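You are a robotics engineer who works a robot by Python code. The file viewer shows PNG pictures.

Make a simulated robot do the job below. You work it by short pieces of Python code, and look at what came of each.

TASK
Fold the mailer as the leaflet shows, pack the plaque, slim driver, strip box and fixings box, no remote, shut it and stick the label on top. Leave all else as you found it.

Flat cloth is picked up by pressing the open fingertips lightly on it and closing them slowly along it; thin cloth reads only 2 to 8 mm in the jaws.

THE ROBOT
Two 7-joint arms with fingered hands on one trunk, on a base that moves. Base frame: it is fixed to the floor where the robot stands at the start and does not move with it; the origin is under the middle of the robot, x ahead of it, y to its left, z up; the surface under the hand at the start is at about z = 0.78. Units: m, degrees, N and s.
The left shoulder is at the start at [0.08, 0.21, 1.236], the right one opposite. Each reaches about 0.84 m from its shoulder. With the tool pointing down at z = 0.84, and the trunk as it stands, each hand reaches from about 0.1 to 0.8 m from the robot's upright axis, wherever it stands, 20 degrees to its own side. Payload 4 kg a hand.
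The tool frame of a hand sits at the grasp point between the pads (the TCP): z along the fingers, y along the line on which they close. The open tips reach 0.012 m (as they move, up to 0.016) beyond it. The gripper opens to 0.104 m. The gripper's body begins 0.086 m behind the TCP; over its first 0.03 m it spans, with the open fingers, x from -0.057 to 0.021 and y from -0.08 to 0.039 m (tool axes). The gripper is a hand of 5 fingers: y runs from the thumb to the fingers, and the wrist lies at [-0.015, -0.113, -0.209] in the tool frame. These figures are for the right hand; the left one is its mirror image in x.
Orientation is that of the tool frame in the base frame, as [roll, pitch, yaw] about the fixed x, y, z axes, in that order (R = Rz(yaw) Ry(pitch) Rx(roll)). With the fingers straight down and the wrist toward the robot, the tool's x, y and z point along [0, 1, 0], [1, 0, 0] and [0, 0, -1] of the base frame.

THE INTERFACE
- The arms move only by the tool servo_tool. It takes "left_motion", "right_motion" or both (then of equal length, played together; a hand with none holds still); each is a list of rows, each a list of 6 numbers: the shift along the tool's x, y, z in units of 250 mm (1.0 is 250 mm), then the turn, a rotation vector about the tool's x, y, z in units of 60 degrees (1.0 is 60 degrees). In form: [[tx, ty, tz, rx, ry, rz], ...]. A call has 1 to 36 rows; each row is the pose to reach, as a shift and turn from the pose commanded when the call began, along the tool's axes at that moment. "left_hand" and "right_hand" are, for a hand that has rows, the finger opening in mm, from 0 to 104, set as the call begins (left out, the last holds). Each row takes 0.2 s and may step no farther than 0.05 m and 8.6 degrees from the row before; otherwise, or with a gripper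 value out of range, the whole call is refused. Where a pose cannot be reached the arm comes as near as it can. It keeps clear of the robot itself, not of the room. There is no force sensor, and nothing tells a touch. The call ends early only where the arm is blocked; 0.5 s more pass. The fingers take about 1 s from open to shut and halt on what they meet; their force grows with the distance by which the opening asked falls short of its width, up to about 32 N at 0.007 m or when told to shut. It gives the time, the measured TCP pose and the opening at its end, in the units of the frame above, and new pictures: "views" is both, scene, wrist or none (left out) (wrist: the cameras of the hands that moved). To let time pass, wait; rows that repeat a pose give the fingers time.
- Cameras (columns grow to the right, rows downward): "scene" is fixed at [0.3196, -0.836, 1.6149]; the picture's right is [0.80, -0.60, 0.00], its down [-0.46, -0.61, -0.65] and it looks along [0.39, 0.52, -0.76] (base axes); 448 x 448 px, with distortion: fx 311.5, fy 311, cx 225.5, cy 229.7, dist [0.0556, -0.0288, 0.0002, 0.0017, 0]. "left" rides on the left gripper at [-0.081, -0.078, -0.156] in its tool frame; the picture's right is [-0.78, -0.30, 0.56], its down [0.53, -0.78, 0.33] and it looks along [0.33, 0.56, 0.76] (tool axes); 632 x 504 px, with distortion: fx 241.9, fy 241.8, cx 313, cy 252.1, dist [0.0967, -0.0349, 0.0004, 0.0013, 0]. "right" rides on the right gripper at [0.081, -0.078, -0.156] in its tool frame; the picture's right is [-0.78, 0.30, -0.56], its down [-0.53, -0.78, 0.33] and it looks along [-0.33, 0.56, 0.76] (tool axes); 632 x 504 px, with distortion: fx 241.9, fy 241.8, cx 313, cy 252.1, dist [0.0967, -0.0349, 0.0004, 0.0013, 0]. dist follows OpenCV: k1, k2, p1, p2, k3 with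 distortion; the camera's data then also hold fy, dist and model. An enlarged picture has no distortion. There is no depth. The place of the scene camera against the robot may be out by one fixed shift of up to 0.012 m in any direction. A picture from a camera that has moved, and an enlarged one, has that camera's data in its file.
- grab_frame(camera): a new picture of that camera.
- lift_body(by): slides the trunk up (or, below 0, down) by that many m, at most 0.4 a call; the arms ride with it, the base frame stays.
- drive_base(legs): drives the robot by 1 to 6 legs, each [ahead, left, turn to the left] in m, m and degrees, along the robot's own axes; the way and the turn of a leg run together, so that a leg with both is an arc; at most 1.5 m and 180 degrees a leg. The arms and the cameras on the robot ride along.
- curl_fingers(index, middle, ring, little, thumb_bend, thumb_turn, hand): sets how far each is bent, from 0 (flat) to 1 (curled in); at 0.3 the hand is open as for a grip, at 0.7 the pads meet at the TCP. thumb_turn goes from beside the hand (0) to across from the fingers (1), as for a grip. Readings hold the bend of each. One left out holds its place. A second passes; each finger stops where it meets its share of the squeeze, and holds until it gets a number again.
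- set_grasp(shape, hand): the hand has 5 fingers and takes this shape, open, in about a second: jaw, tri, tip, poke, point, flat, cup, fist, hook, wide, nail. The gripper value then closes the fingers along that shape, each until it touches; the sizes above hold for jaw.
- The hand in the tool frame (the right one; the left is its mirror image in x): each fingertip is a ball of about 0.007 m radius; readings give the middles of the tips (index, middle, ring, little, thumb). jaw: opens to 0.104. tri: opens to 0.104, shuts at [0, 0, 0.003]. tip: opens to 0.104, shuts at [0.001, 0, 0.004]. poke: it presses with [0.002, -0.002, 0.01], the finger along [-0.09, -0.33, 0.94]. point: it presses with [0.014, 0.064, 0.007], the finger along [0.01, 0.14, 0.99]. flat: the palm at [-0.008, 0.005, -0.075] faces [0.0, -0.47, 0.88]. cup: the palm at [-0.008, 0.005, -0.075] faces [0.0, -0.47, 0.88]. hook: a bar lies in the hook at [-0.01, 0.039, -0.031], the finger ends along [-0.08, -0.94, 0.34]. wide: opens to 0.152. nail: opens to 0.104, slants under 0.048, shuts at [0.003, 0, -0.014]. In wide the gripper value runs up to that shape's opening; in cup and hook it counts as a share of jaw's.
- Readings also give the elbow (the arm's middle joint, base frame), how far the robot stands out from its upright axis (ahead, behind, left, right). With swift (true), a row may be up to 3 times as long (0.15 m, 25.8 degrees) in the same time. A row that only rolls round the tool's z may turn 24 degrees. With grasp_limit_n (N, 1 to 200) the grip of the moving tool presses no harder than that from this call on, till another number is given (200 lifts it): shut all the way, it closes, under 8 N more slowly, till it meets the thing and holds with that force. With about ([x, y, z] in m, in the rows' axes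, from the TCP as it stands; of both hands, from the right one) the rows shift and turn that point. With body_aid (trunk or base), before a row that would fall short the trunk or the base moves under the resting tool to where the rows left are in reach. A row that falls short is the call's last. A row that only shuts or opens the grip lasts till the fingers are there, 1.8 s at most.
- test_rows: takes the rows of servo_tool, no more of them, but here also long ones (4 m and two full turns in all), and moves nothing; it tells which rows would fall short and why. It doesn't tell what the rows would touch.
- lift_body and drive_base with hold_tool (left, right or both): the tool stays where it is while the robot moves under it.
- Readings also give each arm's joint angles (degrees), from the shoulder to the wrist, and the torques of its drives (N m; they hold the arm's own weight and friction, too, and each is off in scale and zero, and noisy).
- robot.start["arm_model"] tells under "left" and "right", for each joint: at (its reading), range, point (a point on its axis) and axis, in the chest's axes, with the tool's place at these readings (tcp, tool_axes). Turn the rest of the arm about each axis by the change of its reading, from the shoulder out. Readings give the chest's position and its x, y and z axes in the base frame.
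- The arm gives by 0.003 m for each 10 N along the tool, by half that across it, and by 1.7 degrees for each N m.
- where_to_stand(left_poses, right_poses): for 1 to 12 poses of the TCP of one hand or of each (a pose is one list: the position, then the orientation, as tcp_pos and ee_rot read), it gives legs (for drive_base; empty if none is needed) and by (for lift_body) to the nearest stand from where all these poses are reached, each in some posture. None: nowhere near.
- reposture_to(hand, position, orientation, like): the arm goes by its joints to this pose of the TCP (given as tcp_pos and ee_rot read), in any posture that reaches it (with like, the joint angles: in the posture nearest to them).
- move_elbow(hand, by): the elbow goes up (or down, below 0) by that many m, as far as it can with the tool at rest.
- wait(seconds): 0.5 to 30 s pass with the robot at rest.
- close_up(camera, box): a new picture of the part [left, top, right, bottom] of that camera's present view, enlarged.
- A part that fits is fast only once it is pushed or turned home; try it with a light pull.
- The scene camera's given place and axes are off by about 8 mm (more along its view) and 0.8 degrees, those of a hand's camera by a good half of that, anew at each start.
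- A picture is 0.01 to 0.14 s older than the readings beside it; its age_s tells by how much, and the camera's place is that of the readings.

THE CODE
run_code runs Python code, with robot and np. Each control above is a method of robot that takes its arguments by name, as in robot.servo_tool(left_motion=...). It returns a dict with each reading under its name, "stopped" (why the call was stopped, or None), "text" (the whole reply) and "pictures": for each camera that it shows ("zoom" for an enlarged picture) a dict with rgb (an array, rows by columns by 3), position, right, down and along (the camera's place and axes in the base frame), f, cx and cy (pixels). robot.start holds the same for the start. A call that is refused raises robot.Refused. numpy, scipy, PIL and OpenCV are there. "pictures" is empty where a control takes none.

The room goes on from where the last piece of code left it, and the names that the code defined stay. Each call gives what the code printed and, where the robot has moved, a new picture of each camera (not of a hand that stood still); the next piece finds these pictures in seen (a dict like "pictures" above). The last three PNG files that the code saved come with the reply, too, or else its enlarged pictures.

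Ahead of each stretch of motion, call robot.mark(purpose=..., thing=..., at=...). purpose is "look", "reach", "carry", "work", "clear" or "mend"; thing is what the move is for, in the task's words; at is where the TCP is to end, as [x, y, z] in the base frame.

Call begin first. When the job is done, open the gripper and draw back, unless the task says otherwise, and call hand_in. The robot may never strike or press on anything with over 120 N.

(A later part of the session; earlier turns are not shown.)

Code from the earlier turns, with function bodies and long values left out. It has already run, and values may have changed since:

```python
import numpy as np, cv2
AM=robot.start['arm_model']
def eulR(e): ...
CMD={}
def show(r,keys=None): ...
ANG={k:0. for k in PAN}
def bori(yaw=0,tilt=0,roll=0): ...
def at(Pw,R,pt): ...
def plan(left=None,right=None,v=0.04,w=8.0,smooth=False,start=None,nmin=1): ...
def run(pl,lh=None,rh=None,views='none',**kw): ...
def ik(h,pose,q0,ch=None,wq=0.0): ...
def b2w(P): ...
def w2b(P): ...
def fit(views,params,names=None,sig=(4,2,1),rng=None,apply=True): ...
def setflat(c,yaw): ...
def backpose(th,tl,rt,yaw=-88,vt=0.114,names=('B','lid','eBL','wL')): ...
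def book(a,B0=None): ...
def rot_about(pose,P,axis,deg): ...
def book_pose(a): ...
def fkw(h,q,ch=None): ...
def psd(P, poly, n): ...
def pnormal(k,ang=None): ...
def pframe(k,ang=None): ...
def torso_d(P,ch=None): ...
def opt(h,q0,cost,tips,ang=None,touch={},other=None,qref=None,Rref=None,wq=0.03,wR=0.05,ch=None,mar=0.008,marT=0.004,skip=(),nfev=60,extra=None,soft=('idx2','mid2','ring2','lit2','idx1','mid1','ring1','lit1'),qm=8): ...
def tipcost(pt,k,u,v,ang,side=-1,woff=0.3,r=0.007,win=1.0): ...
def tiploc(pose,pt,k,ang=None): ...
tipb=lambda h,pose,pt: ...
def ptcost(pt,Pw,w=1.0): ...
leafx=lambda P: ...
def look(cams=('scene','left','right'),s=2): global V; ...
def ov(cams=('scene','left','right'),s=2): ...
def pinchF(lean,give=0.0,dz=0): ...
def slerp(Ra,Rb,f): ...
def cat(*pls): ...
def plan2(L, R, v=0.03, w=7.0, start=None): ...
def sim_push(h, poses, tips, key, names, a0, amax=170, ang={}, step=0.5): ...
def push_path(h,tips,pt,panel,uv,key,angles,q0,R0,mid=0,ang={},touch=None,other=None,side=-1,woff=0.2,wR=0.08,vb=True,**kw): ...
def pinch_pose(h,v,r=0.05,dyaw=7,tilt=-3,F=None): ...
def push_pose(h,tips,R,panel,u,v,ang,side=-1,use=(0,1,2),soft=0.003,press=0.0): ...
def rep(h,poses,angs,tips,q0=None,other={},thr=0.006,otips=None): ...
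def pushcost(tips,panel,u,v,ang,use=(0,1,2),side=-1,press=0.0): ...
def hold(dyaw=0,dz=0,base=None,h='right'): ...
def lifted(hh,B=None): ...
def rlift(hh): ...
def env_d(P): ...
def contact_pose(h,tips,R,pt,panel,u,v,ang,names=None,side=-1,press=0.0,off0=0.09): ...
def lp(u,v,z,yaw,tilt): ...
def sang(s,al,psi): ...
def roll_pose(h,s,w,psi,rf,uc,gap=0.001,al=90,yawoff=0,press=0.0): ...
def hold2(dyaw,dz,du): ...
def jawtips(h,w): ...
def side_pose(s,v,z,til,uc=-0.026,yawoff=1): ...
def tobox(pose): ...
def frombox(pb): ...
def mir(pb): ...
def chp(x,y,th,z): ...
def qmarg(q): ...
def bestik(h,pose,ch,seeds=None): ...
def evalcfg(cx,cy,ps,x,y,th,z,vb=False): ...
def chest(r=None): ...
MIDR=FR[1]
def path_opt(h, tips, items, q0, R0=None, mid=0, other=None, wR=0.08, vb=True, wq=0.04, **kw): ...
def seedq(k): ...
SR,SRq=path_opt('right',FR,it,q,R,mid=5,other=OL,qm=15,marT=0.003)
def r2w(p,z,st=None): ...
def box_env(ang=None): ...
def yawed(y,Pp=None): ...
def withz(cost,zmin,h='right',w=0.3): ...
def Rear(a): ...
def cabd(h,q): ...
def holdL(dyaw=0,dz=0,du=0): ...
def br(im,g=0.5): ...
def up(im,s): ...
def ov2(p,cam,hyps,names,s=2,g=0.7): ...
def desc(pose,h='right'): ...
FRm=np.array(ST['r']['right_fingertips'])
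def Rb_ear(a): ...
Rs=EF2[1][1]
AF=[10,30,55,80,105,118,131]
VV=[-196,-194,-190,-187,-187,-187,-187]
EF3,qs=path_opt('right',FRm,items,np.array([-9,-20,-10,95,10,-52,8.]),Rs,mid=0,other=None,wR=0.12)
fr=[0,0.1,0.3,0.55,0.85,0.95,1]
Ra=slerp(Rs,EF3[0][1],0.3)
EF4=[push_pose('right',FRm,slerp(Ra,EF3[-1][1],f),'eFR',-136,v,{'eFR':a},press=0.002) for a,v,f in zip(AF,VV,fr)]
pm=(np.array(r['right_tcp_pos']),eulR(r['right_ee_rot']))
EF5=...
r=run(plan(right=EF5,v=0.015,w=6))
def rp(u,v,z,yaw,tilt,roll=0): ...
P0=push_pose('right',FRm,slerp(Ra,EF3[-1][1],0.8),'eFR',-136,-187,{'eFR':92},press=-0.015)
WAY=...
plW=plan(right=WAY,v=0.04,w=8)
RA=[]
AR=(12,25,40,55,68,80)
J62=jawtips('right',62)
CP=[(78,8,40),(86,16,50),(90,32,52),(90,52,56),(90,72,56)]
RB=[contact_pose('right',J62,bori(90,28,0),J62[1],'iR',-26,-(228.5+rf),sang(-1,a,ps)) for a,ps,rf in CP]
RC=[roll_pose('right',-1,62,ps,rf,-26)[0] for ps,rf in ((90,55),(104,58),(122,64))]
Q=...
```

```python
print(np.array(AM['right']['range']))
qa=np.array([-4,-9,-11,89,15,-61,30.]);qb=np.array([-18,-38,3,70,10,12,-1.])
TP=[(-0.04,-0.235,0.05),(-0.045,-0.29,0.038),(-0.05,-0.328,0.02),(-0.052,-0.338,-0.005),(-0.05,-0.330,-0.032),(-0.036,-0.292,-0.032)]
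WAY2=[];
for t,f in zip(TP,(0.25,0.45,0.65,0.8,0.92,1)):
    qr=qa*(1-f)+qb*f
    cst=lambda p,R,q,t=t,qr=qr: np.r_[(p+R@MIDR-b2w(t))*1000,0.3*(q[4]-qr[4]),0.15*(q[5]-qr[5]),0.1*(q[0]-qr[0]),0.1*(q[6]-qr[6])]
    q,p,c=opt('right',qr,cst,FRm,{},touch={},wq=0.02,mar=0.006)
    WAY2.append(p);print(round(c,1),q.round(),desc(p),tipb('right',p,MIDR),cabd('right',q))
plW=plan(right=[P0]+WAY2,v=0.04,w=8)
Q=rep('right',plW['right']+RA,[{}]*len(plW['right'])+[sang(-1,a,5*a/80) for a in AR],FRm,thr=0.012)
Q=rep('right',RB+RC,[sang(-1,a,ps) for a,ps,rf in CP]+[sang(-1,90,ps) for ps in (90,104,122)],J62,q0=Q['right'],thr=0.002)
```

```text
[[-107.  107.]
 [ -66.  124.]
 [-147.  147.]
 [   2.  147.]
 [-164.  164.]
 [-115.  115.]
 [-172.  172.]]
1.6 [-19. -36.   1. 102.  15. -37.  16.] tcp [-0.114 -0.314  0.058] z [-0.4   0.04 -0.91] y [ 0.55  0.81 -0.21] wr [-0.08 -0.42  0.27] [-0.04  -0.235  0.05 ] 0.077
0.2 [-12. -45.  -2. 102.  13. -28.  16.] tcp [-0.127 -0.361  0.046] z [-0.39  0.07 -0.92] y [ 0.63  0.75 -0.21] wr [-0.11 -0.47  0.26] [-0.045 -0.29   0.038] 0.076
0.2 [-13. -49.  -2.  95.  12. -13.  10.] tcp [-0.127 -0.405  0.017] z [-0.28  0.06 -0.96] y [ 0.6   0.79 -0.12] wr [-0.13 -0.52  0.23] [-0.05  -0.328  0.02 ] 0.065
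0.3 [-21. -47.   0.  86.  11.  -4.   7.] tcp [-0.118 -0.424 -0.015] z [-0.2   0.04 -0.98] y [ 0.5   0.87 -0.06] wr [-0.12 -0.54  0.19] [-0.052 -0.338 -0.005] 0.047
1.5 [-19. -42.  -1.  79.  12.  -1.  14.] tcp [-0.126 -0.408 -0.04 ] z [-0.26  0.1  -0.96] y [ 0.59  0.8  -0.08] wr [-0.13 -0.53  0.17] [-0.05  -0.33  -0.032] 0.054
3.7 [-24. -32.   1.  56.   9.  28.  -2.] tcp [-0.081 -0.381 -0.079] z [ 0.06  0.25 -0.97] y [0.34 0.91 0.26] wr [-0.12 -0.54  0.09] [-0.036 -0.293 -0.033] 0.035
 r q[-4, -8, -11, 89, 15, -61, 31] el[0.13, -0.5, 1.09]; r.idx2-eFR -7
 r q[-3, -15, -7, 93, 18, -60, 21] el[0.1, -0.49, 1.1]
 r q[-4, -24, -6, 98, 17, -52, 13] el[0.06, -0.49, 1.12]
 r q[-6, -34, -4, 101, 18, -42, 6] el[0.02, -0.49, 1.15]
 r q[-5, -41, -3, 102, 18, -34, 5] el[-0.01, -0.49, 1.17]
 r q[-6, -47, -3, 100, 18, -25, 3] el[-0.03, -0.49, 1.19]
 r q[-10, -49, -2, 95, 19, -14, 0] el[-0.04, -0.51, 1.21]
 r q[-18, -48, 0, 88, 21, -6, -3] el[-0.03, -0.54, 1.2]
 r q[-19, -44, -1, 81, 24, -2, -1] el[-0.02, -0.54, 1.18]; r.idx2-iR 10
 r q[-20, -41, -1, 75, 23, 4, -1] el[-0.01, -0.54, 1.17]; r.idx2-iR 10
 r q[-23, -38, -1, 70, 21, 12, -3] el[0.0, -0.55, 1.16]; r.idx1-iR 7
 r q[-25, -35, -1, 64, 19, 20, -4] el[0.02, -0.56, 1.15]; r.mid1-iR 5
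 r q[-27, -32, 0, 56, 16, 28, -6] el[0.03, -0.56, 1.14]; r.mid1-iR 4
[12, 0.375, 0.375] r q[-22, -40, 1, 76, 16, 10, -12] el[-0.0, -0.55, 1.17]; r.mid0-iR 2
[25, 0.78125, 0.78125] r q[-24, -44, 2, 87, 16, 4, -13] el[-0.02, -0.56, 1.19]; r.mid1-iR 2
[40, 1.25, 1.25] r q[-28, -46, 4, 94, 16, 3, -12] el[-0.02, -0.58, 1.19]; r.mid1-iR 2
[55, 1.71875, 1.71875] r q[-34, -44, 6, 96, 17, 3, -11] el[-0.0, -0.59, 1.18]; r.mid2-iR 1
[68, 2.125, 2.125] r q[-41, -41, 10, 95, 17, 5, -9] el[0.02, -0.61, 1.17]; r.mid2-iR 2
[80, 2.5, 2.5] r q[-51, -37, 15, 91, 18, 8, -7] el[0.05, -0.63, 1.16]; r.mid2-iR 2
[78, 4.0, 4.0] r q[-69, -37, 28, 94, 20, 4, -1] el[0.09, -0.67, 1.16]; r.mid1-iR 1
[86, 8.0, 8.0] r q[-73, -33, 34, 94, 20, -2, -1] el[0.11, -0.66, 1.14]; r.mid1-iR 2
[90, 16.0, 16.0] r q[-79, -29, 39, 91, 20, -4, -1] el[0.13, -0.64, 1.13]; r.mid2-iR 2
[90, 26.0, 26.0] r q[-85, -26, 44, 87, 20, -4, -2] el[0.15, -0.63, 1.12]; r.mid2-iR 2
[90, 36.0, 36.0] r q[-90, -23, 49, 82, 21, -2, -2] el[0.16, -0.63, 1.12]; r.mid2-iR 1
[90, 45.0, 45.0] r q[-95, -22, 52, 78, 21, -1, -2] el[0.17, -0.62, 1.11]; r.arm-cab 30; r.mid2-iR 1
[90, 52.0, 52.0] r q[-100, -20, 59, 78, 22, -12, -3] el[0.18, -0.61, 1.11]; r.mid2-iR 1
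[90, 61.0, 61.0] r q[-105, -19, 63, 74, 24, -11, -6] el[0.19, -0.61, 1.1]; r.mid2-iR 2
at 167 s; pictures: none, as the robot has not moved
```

```python
Rr=RA[0][1]
WAY3=[P0,WAY2[0],WAY2[1],WAY2[2],at(b2w([-0.052,-0.342,-0.008]),slerp(WAY2[3][1],Rr,0.25),MIDR),at(b2w([-0.048,-0.331,-0.037]),slerp(WAY2[3][1],Rr,0.7),MIDR),at(b2w([-0.037,-0.297,-0.036]),Rr,MIDR)]
plW=plan(right=WAY3,v=0.04,w=8)
Q=rep('right',plW['right'],[{}]*len(plW['right']),FRm,thr=0.012)
print([cabd('right',ik('right',p,Q['right'])[0]) for p in plW['right'][-6:]])
robot.mark(purpose='reach',thing='mailer: right side wall',at=WAY3[-1][0].round(3).tolist())
r=run(plW)
look()
fit([(V[c],c) for c in V],['x','y','yaw','eFR','eBR','F','B','lid'],rng={'yaw':4,'eFR':12})
ov(['scene','left','right'])
```

```text
r q[-4, -9, -11, 89, 15, -61, 31] el[0.13, -0.5, 1.09]; r.idx2-eFR -7
 r q[-3, -15, -7, 93, 18, -60, 21] el[0.1, -0.49, 1.1]
 r q[-4, -24, -6, 98, 17, -52, 13] el[0.06, -0.49, 1.12]
 r q[-6, -34, -4, 101, 18, -42, 6] el[0.02, -0.49, 1.15]
 r q[-5, -41, -3, 102, 18, -34, 5] el[-0.01, -0.49, 1.17]
 r q[-6, -47, -3, 100, 18, -25, 3] el[-0.03, -0.49, 1.19]
 r q[-10, -49, -2, 95, 19, -14, 0] el[-0.04, -0.51, 1.21]
 r q[-17, -48, 0, 88, 20, -5, -3] el[-0.04, -0.54, 1.2]
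 r q[-22, -46, 0, 80, 19, 5, -5] el[-0.03, -0.55, 1.19]
 r q[-24, -40, 0, 68, 17, 15, -7] el[-0.0, -0.56, 1.17]
 r q[-25, -35, 1, 64, 15, 17, -9] el[0.02, -0.55, 1.15]; r.mid1-iR 5
[0.072, 0.065, 0.055, 0.043, 0.036, 0.034]
t 169.8 stopped None
left tcp [0.6817, -0.2749, 0.8378] rot [-177.1, -0.4, 16.7] w 0.0 elbow [0.4461, 0.0042, 1.1688] q [27.4, 43.4, -82.6, 48.4, 79.2, -41.2, -56.9]
right tcp [0.3175, -0.4766, 0.7111] rot [171.0, -0.1, 98.9] w 0.096 elbow [0.0183, -0.5551, 1.1513] q [-25.0, -35.3, 1.4, 64.3, 13.7, 17.4, -7.8]
base [0.1499, -0.2828, -8.2] chest [0.151, -0.2808, 1.3863]
 err right [ 0.1 -2.6  0.6] 0.18 tau [0.53, -3.65, -0.7, 3.49, 0.05, 1.23, -0.06]
["right joints allow a turn about the tool's z of: [40.0, -80.0]"]
fit [ 0.6984 -0.3593  0.7825] {'yaw': -61.79, 'roll': 0.0, 'pitch': 0.0} {'eFR': 90.0, 'eBR': 84.0, 'F': 91.3, 'B': 88.9, 'lid': 3.1} 1627.3
at 170 s; pictures: scene, right, s.png, l.png, r.png
```

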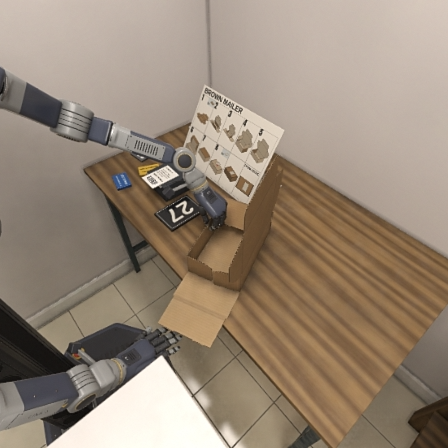

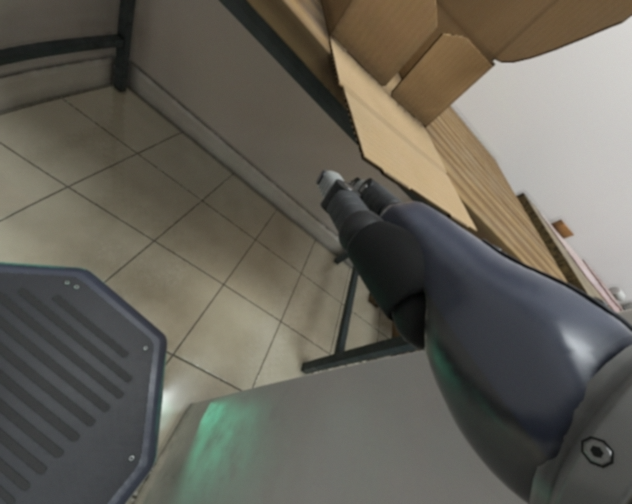

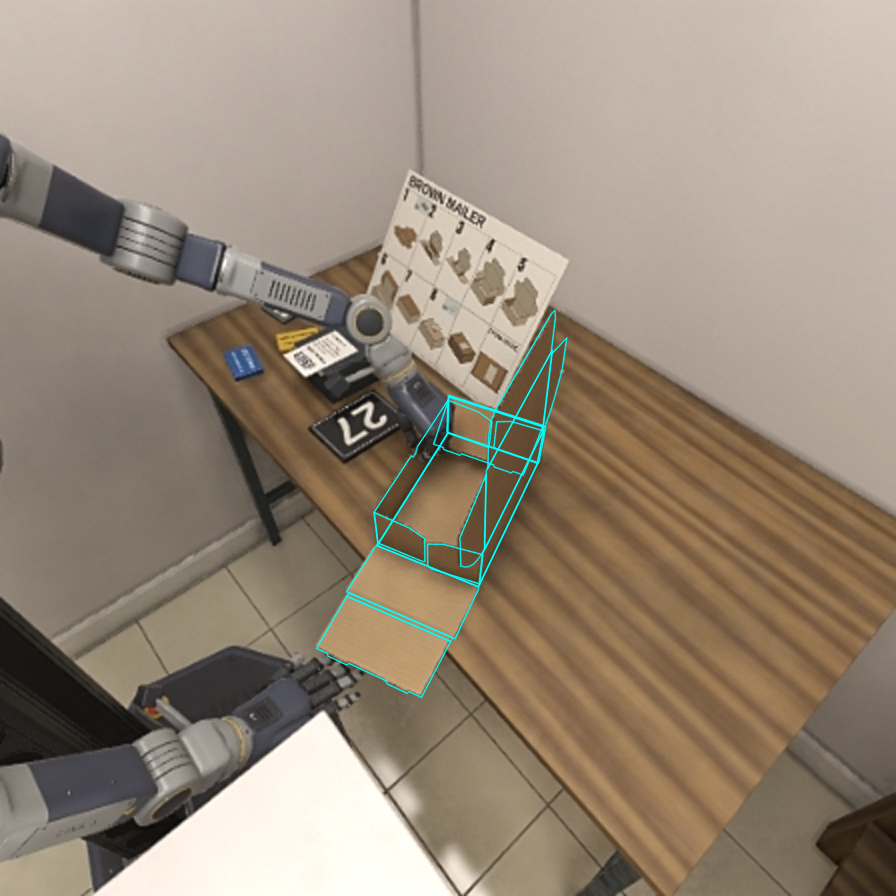

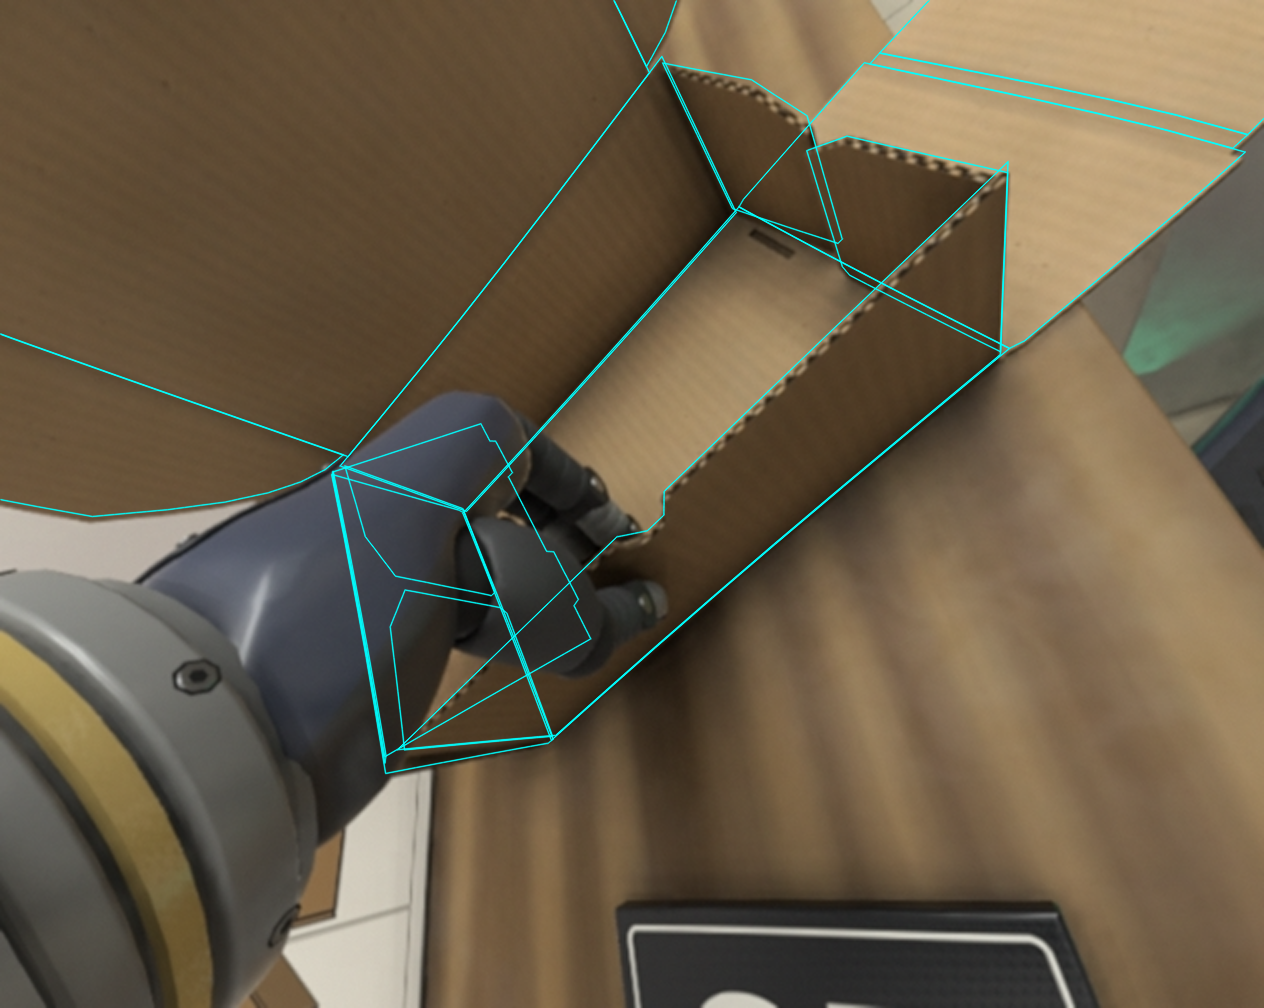

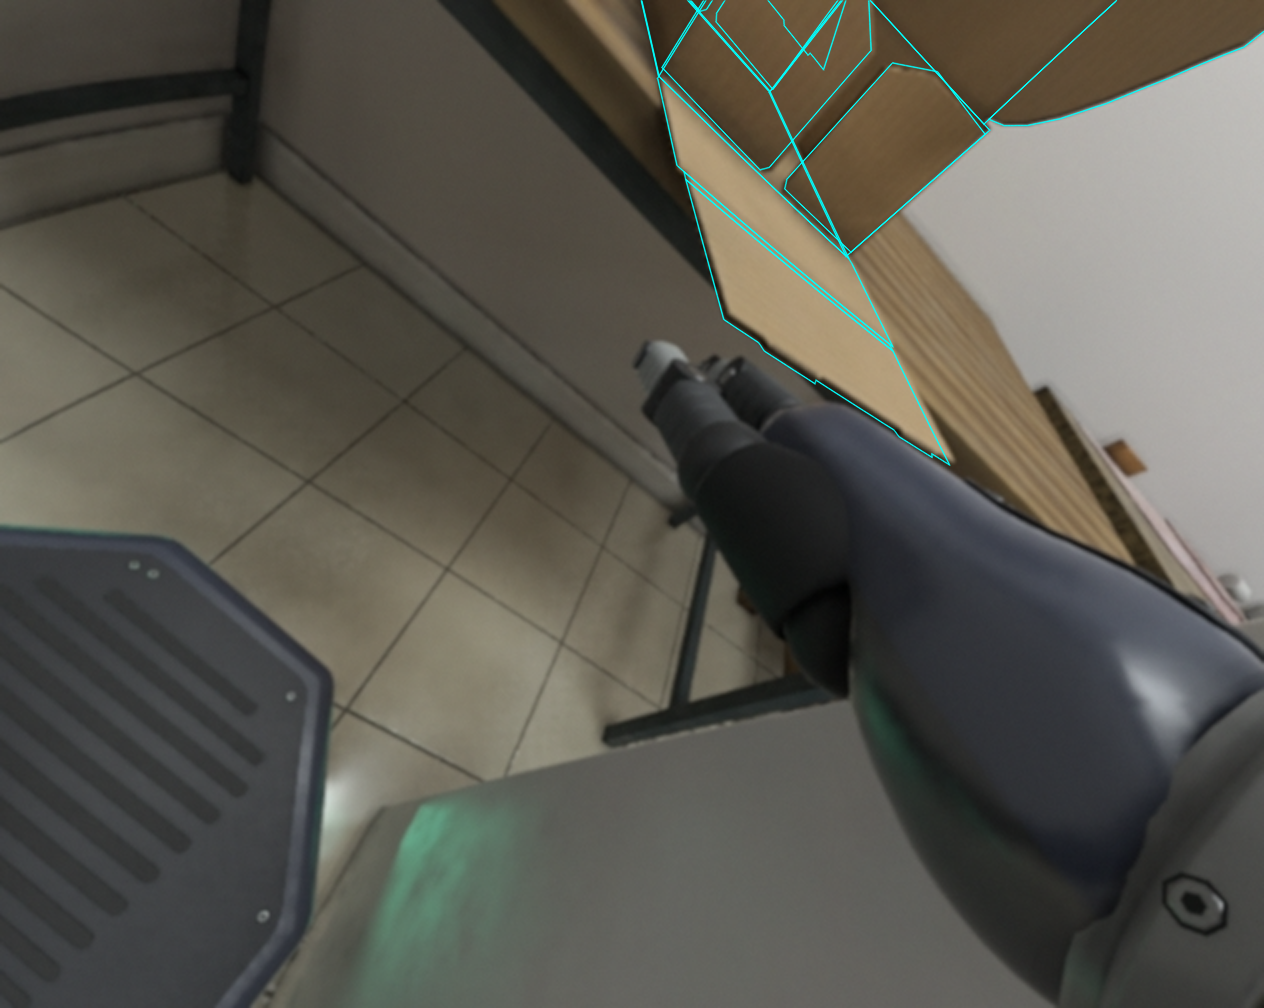

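```python
setflat([0.6997,-0.3602],-62.1);ANG.update({'F':90.5,'B':90.3,'lid':1.5})
RA=[contact_pose('right',FRm,bori(hd,tl,0),MIDR,'iR',-36,-281,sang(-1,a,5*a/80),press=0.0) for a,hd,tl in zip((2,12,25,40,55,68,80),(70,71,73,76,80,84,88),(9,9,10,14,18,22,26))]
Q=rep('right',RA,[sang(-1,a,5*a/80) for a in (2,12,25,40,55,68,80)],FRm,thr=0.01)
robot.mark(purpose='work',thing='mailer: right side wall',at=RA[-1][0].round(3).tolist())
r=run(plan(right=RA,v=0.03,w=6))
look();ANG.update(sang(-1,80,5))
fit([(V[c],c) for c in V],['x','y','yaw','oR','iR'],rng={'yaw':4,'oR':12,'iR':12})
ov(['scene','left','right'])
```

```text
[2, 0.0625, 0.0625] r q[-20, -33, -1, 65, 14, 15, -10] el[0.02, -0.54, 1.15]; r.mid0-iR 2
[12, 0.375, 0.375] r q[-21, -39, 0, 75, 14, 10, -11] el[-0.0, -0.54, 1.17]; r.mid0-iR 2
[25, 0.78125, 0.78125] r q[-23, -44, 2, 87, 13, 4, -11] el[-0.02, -0.56, 1.18]; r.mid1-iR 2
[40, 1.25, 1.25] r q[-27, -45, 3, 93, 14, 3, -10] el[-0.02, -0.57, 1.19]; r.mid1-iR 2
[55, 1.71875, 1.71875] r q[-35, -44, 7, 95, 15, 3, -8] el[-0.0, -0.6, 1.18]; r.mid2-iR 1
[68, 2.125, 2.125] r q[-46, -41, 12, 94, 16, 5, -6] el[0.03, -0.63, 1.17]; r.mid2-iR 1
[80, 2.5, 2.5] r q[-58, -38, 19, 90, 17, 9, -3] el[0.06, -0.65, 1.16]; r.mid2-iR 1
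t 172.8 stopped None
left tcp [0.6815, -0.2752, 0.8378] rot [-177.1, -0.5, 16.7] w 0.0 elbow [0.4459, 0.0034, 1.1653] q [27.5, 43.3, -82.6, 48.5, 79.2, -41.2, -56.8]
right tcp [0.4574, -0.4325, 0.8632] rot [153.7, 0.1, 115.8] w 0.096 elbow [0.0612, -0.6468, 1.1614] q [-56.7, -38.3, 18.1, 90.3, 15.4, 9.2, -1.6]
base [0.15, -0.2828, -8.2] chest [0.151, -0.2811, 1.3862]
 err right [-0.6 -0.2  0.4] 0.33 tau [-0.13, -2.59, 1.05, 4.7, 0.11, 1.66, -0.02]
["right joints allow a turn about the tool's z of: [50.0, -50.0]"]
fit [ 0.7028 -0.3595  0.7825] {'yaw': -62.52, 'roll': 0.0, 'pitch': 0.0} {'oR': 76.9, 'iR': 8.9} 1272.4
at 173 s; pictures: scene, right, s.png, l.png, r.png
```

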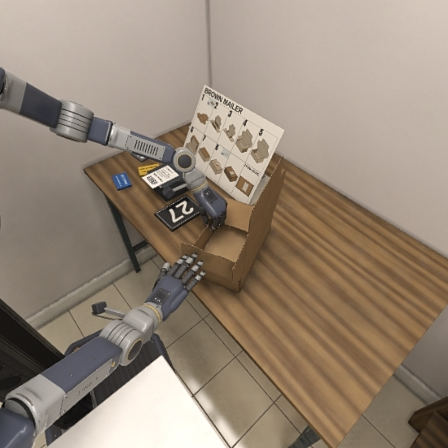

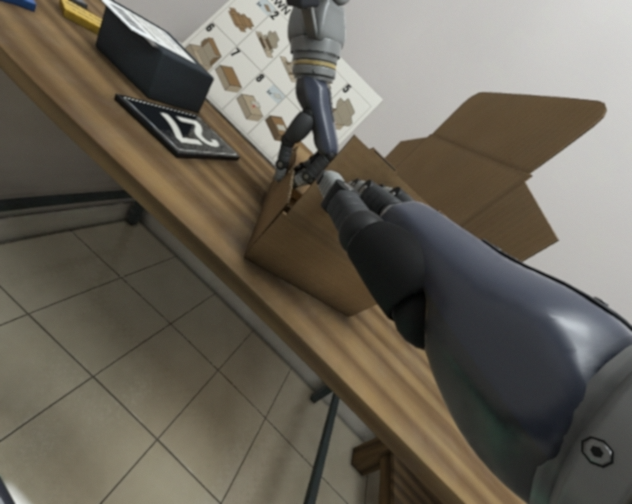

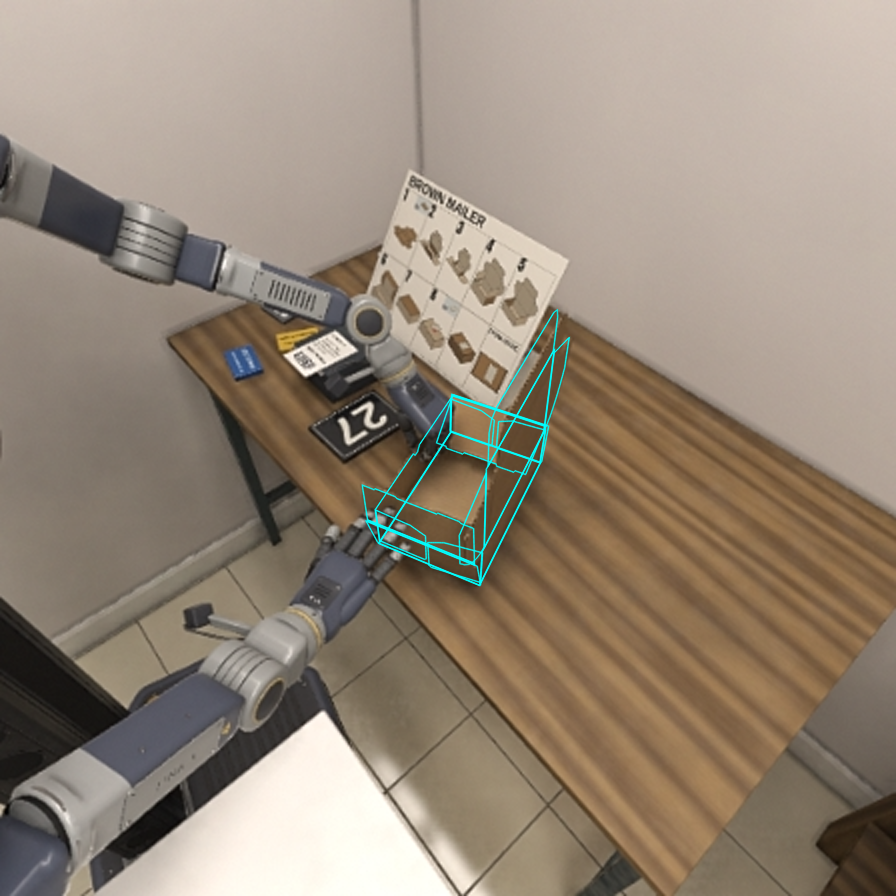

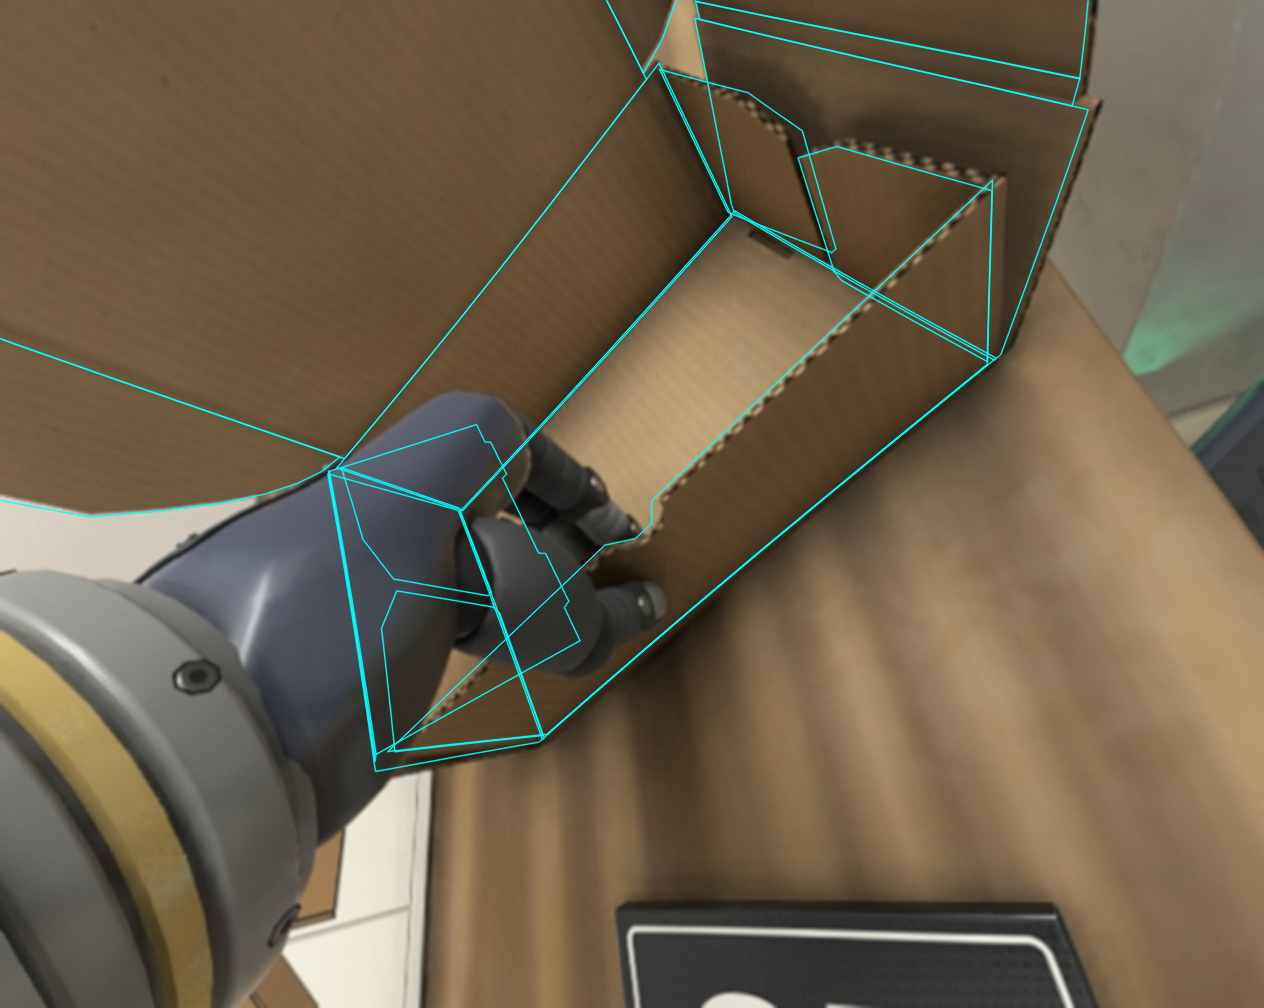

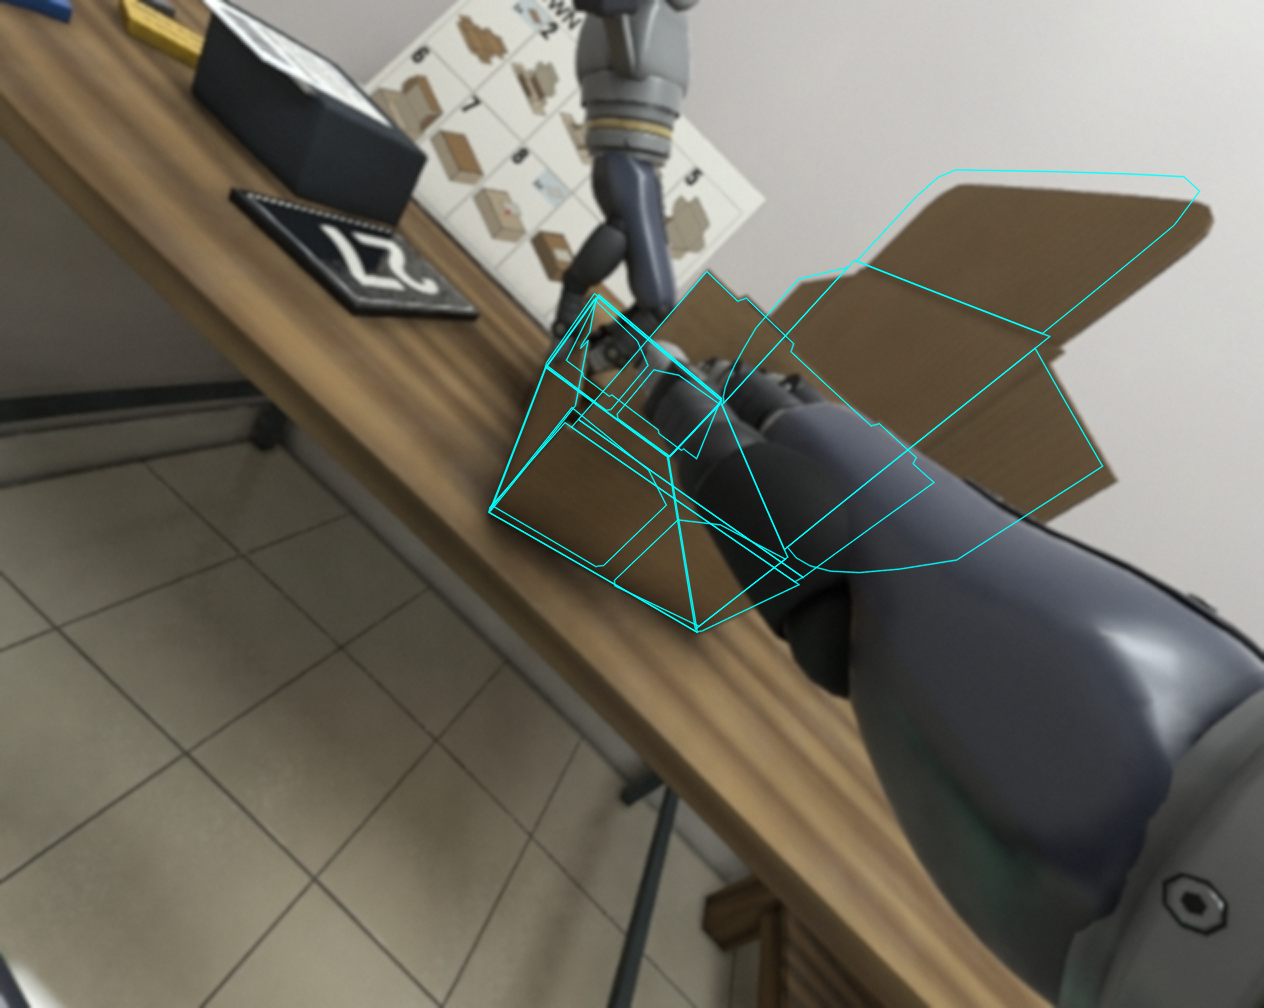

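```python
setflat([0.6997,-0.3602],-62.1)
fit([(V[c],c) for c in V],['x','y','yaw','oR','iR','B','lid','F','eBR','eFR'],rng={'B':4,'lid':6})
r=robot.set_grasp(shape='jaw',hand='right');show(r)
look()
fit([(V[c],c) for c in V],['x','y','yaw','oR','iR','B','lid'],rng={'oR':20,'iR':12})
print(r['right_fingertips'])
ov(['left','right'])
```

```text
fit [ 0.7006 -0.3577  0.7825] {'yaw': -61.98, 'roll': 0.0, 'pitch': 0.0} {'oR': 78.0, 'iR': 7.7, 'B': 88.8, 'lid': -0.7, 'F': 91.0, 'eBR': 87.3, 'eFR': 92.7} 1491.6
t 173.7 stopped None
left tcp [0.6815, -0.2752, 0.8378] rot [-177.1, -0.4, 16.7] w 0.0 elbow [0.4459, 0.0034, 1.1653] q [27.5, 43.3, -82.6, 48.5, 79.2, -41.2, -56.8]
right tcp [0.4572, -0.4328, 0.8627] rot [153.9, 0.1, 115.8] w 0.0973 elbow [0.0612, -0.6468, 1.1614] q [-56.7, -38.3, 18.1, 90.3, 15.4, 9.0, -1.6]
base [0.15, -0.2828, -8.2] chest [0.151, -0.2812, 1.3862]
fit [ 0.701  -0.3582  0.7825] {'yaw': -62.05, 'roll': 0.0, 'pitch': 0.0} {'oR': 65.0, 'iR': 1.7, 'B': 89.8, 'lid': -2.0} 1471.0
[[0.0065, 0.0591, 0.0021], [-0.0109, 0.0614, 0.0035], [-0.0279, 0.0668, -0.0013], [-0.0438, 0.058, -0.02], [0.0084, -0.0522, 0.0042]]
at 174 s; pictures: scene, right, l.png, r.png
```

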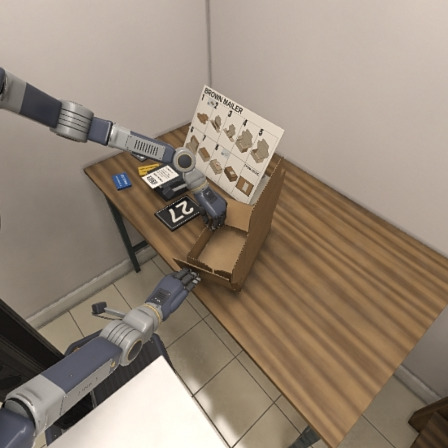

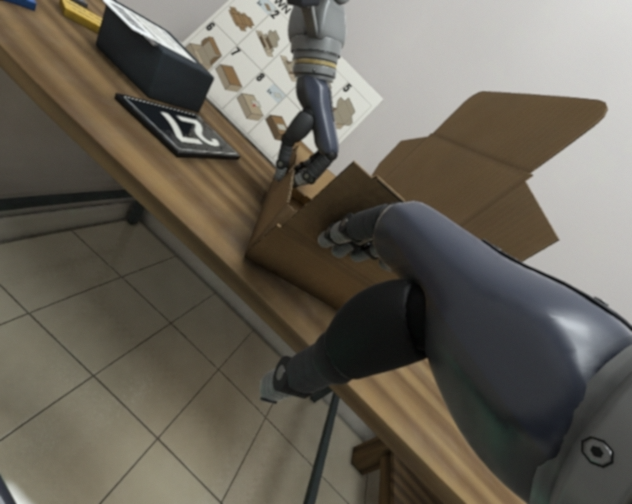

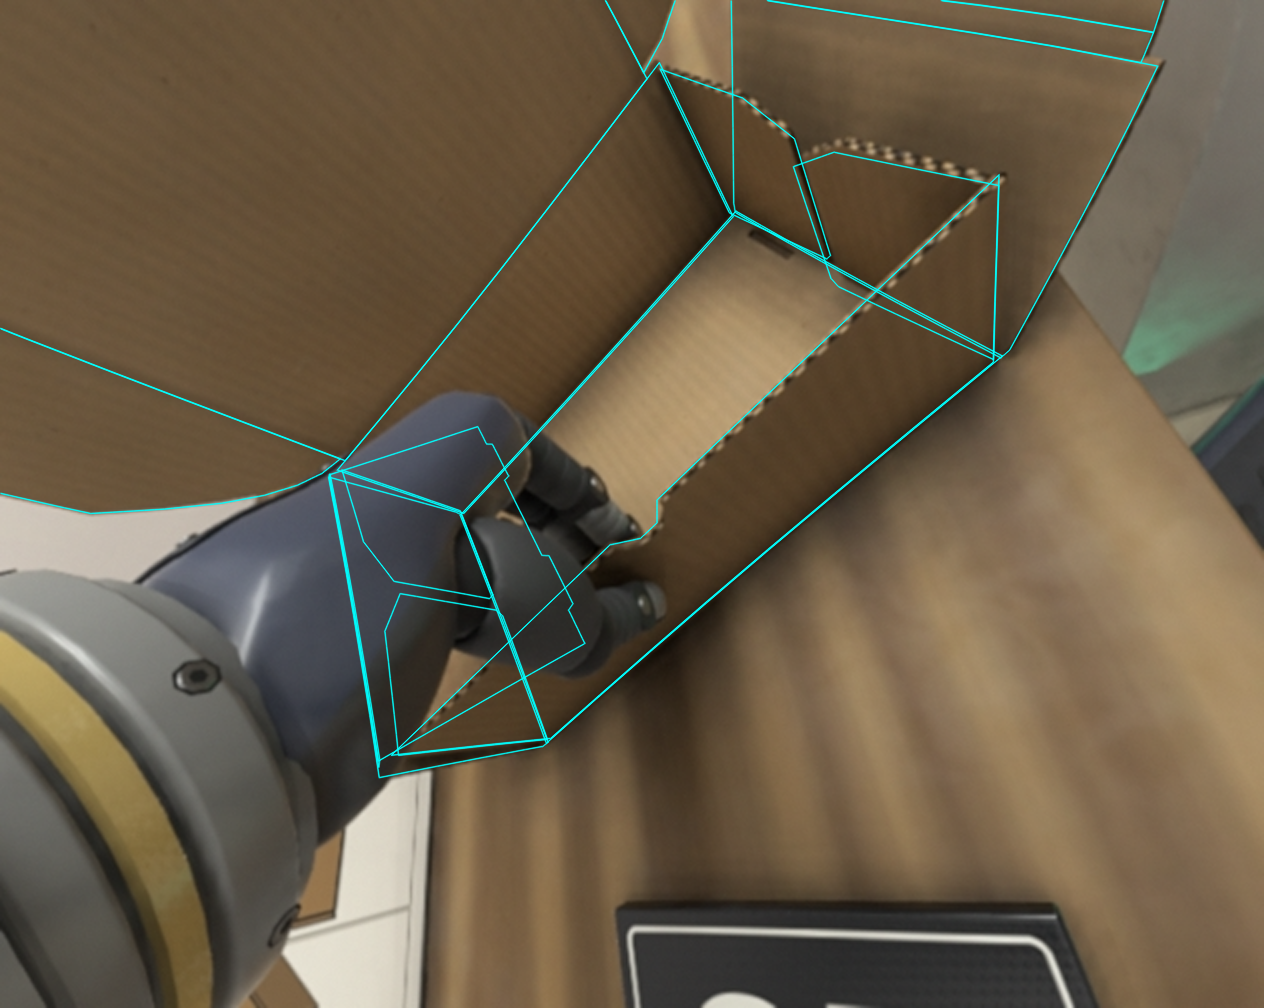

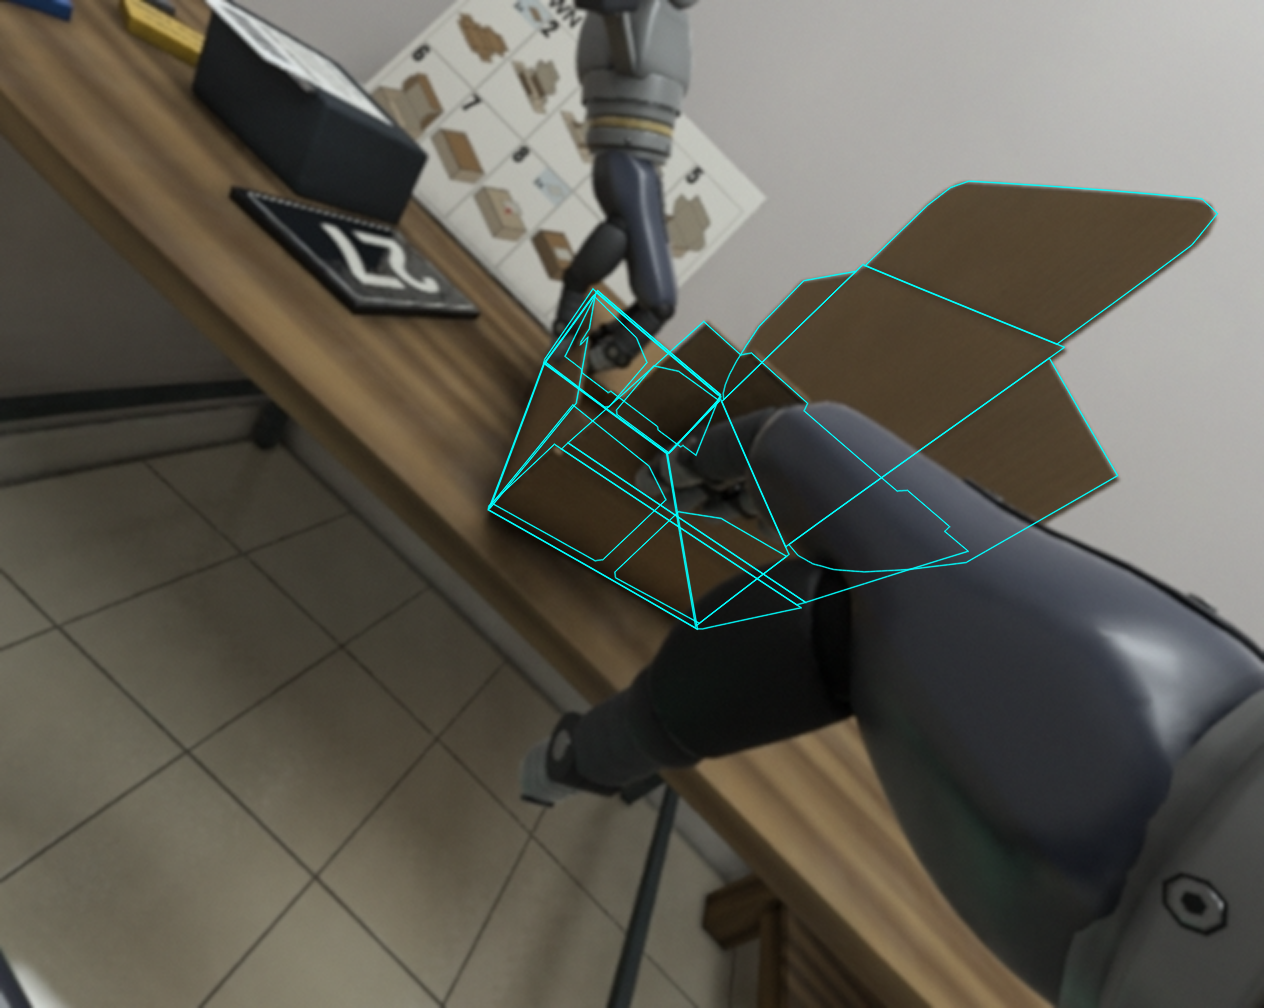

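```python
setflat([0.7003,-0.3595],-62.1)
RB=[contact_pose('right',J62,bori(90,28,0),J62[1],'iR',-26,-(228.5+rf),sang(-1,a,ps)) for a,ps,rf in CP]
RC=[roll_pose('right',-1,62,ps,rf,-26)[0] for ps,rf in ((90,55),(104,58),(122,64))]
robot.mark(purpose='work',thing='mailer: right inner flap',at=RC[-1][0].round(3).tolist())
HLs=[holdL(y,0.003,du) for y,du in ((-4,0),(-3,-0.0005),(-3,-0.001),(-3,-0.0015),(-3,-0.002),(-3,-0.002))]
pl=plan2(HLs,RB+RC[:1],v=0.02,w=6)
print(len(pl['right']))
r=run(pl,rh=62)
look();ANG.update(sang(-1,90,90))
fit([(V[c],c) for c in V],['x','y','yaw','oR','iR','B','lid'],rng={'iR':20})
print(r['right_fingertips'])
ov(['left','right'])
```

```text
9
t 176.1 stopped None
left tcp [0.6806, -0.2751, 0.8368] rot [-177.2, -0.2, 18.6] w 0.0 elbow [0.4437, 0.0052, 1.1634] q [28.4, 43.0, -83.1, 49.7, 77.5, -40.5, -53.8]
right tcp [0.5844, -0.3778, 0.8687] rot [152.3, 0.1, 117.6] w 0.0633 elbow [0.1691, -0.6204, 1.1093] q [-91.1, -21.2, 49.7, 78.3, 17.2, -0.4, 0.3]
base [0.15, -0.2828, -8.2] chest [0.1537, -0.2807, 1.3854]
 err left [-0.1 -1.6  6. ] 0.49 tau [-0.29, 7.6, 1.78, 0.84, 0.1, 0.0, 0.03]
 err right [-1.6  0.3 -0.2] 0.55 tau [0.45, -1.67, 1.09, 4.21, 0.06, 1.22, -0.04]
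["left joints allow a turn about the tool's z of: [40.0, -140.0]", "right joints allow a turn about the tool's z of: [0.0, -10.0]"]
fit [ 0.7006 -0.3588  0.7825] {'yaw': -61.67, 'roll': 0.0, 'pitch': 0.0} {'oR': 88.8, 'iR': 42.2, 'B': 89.6, 'lid': -1.2} 1150.6
[[0.0061, 0.0375, 0.0037], [-0.0102, 0.0395, 0.0029], [-0.027, 0.0395, 0.0005], [-0.0426, 0.0397, -0.0129], [0.0007, -0.0383, 0.0033]]
at 176 s; pictures: scene, right, l.png, r.png
```

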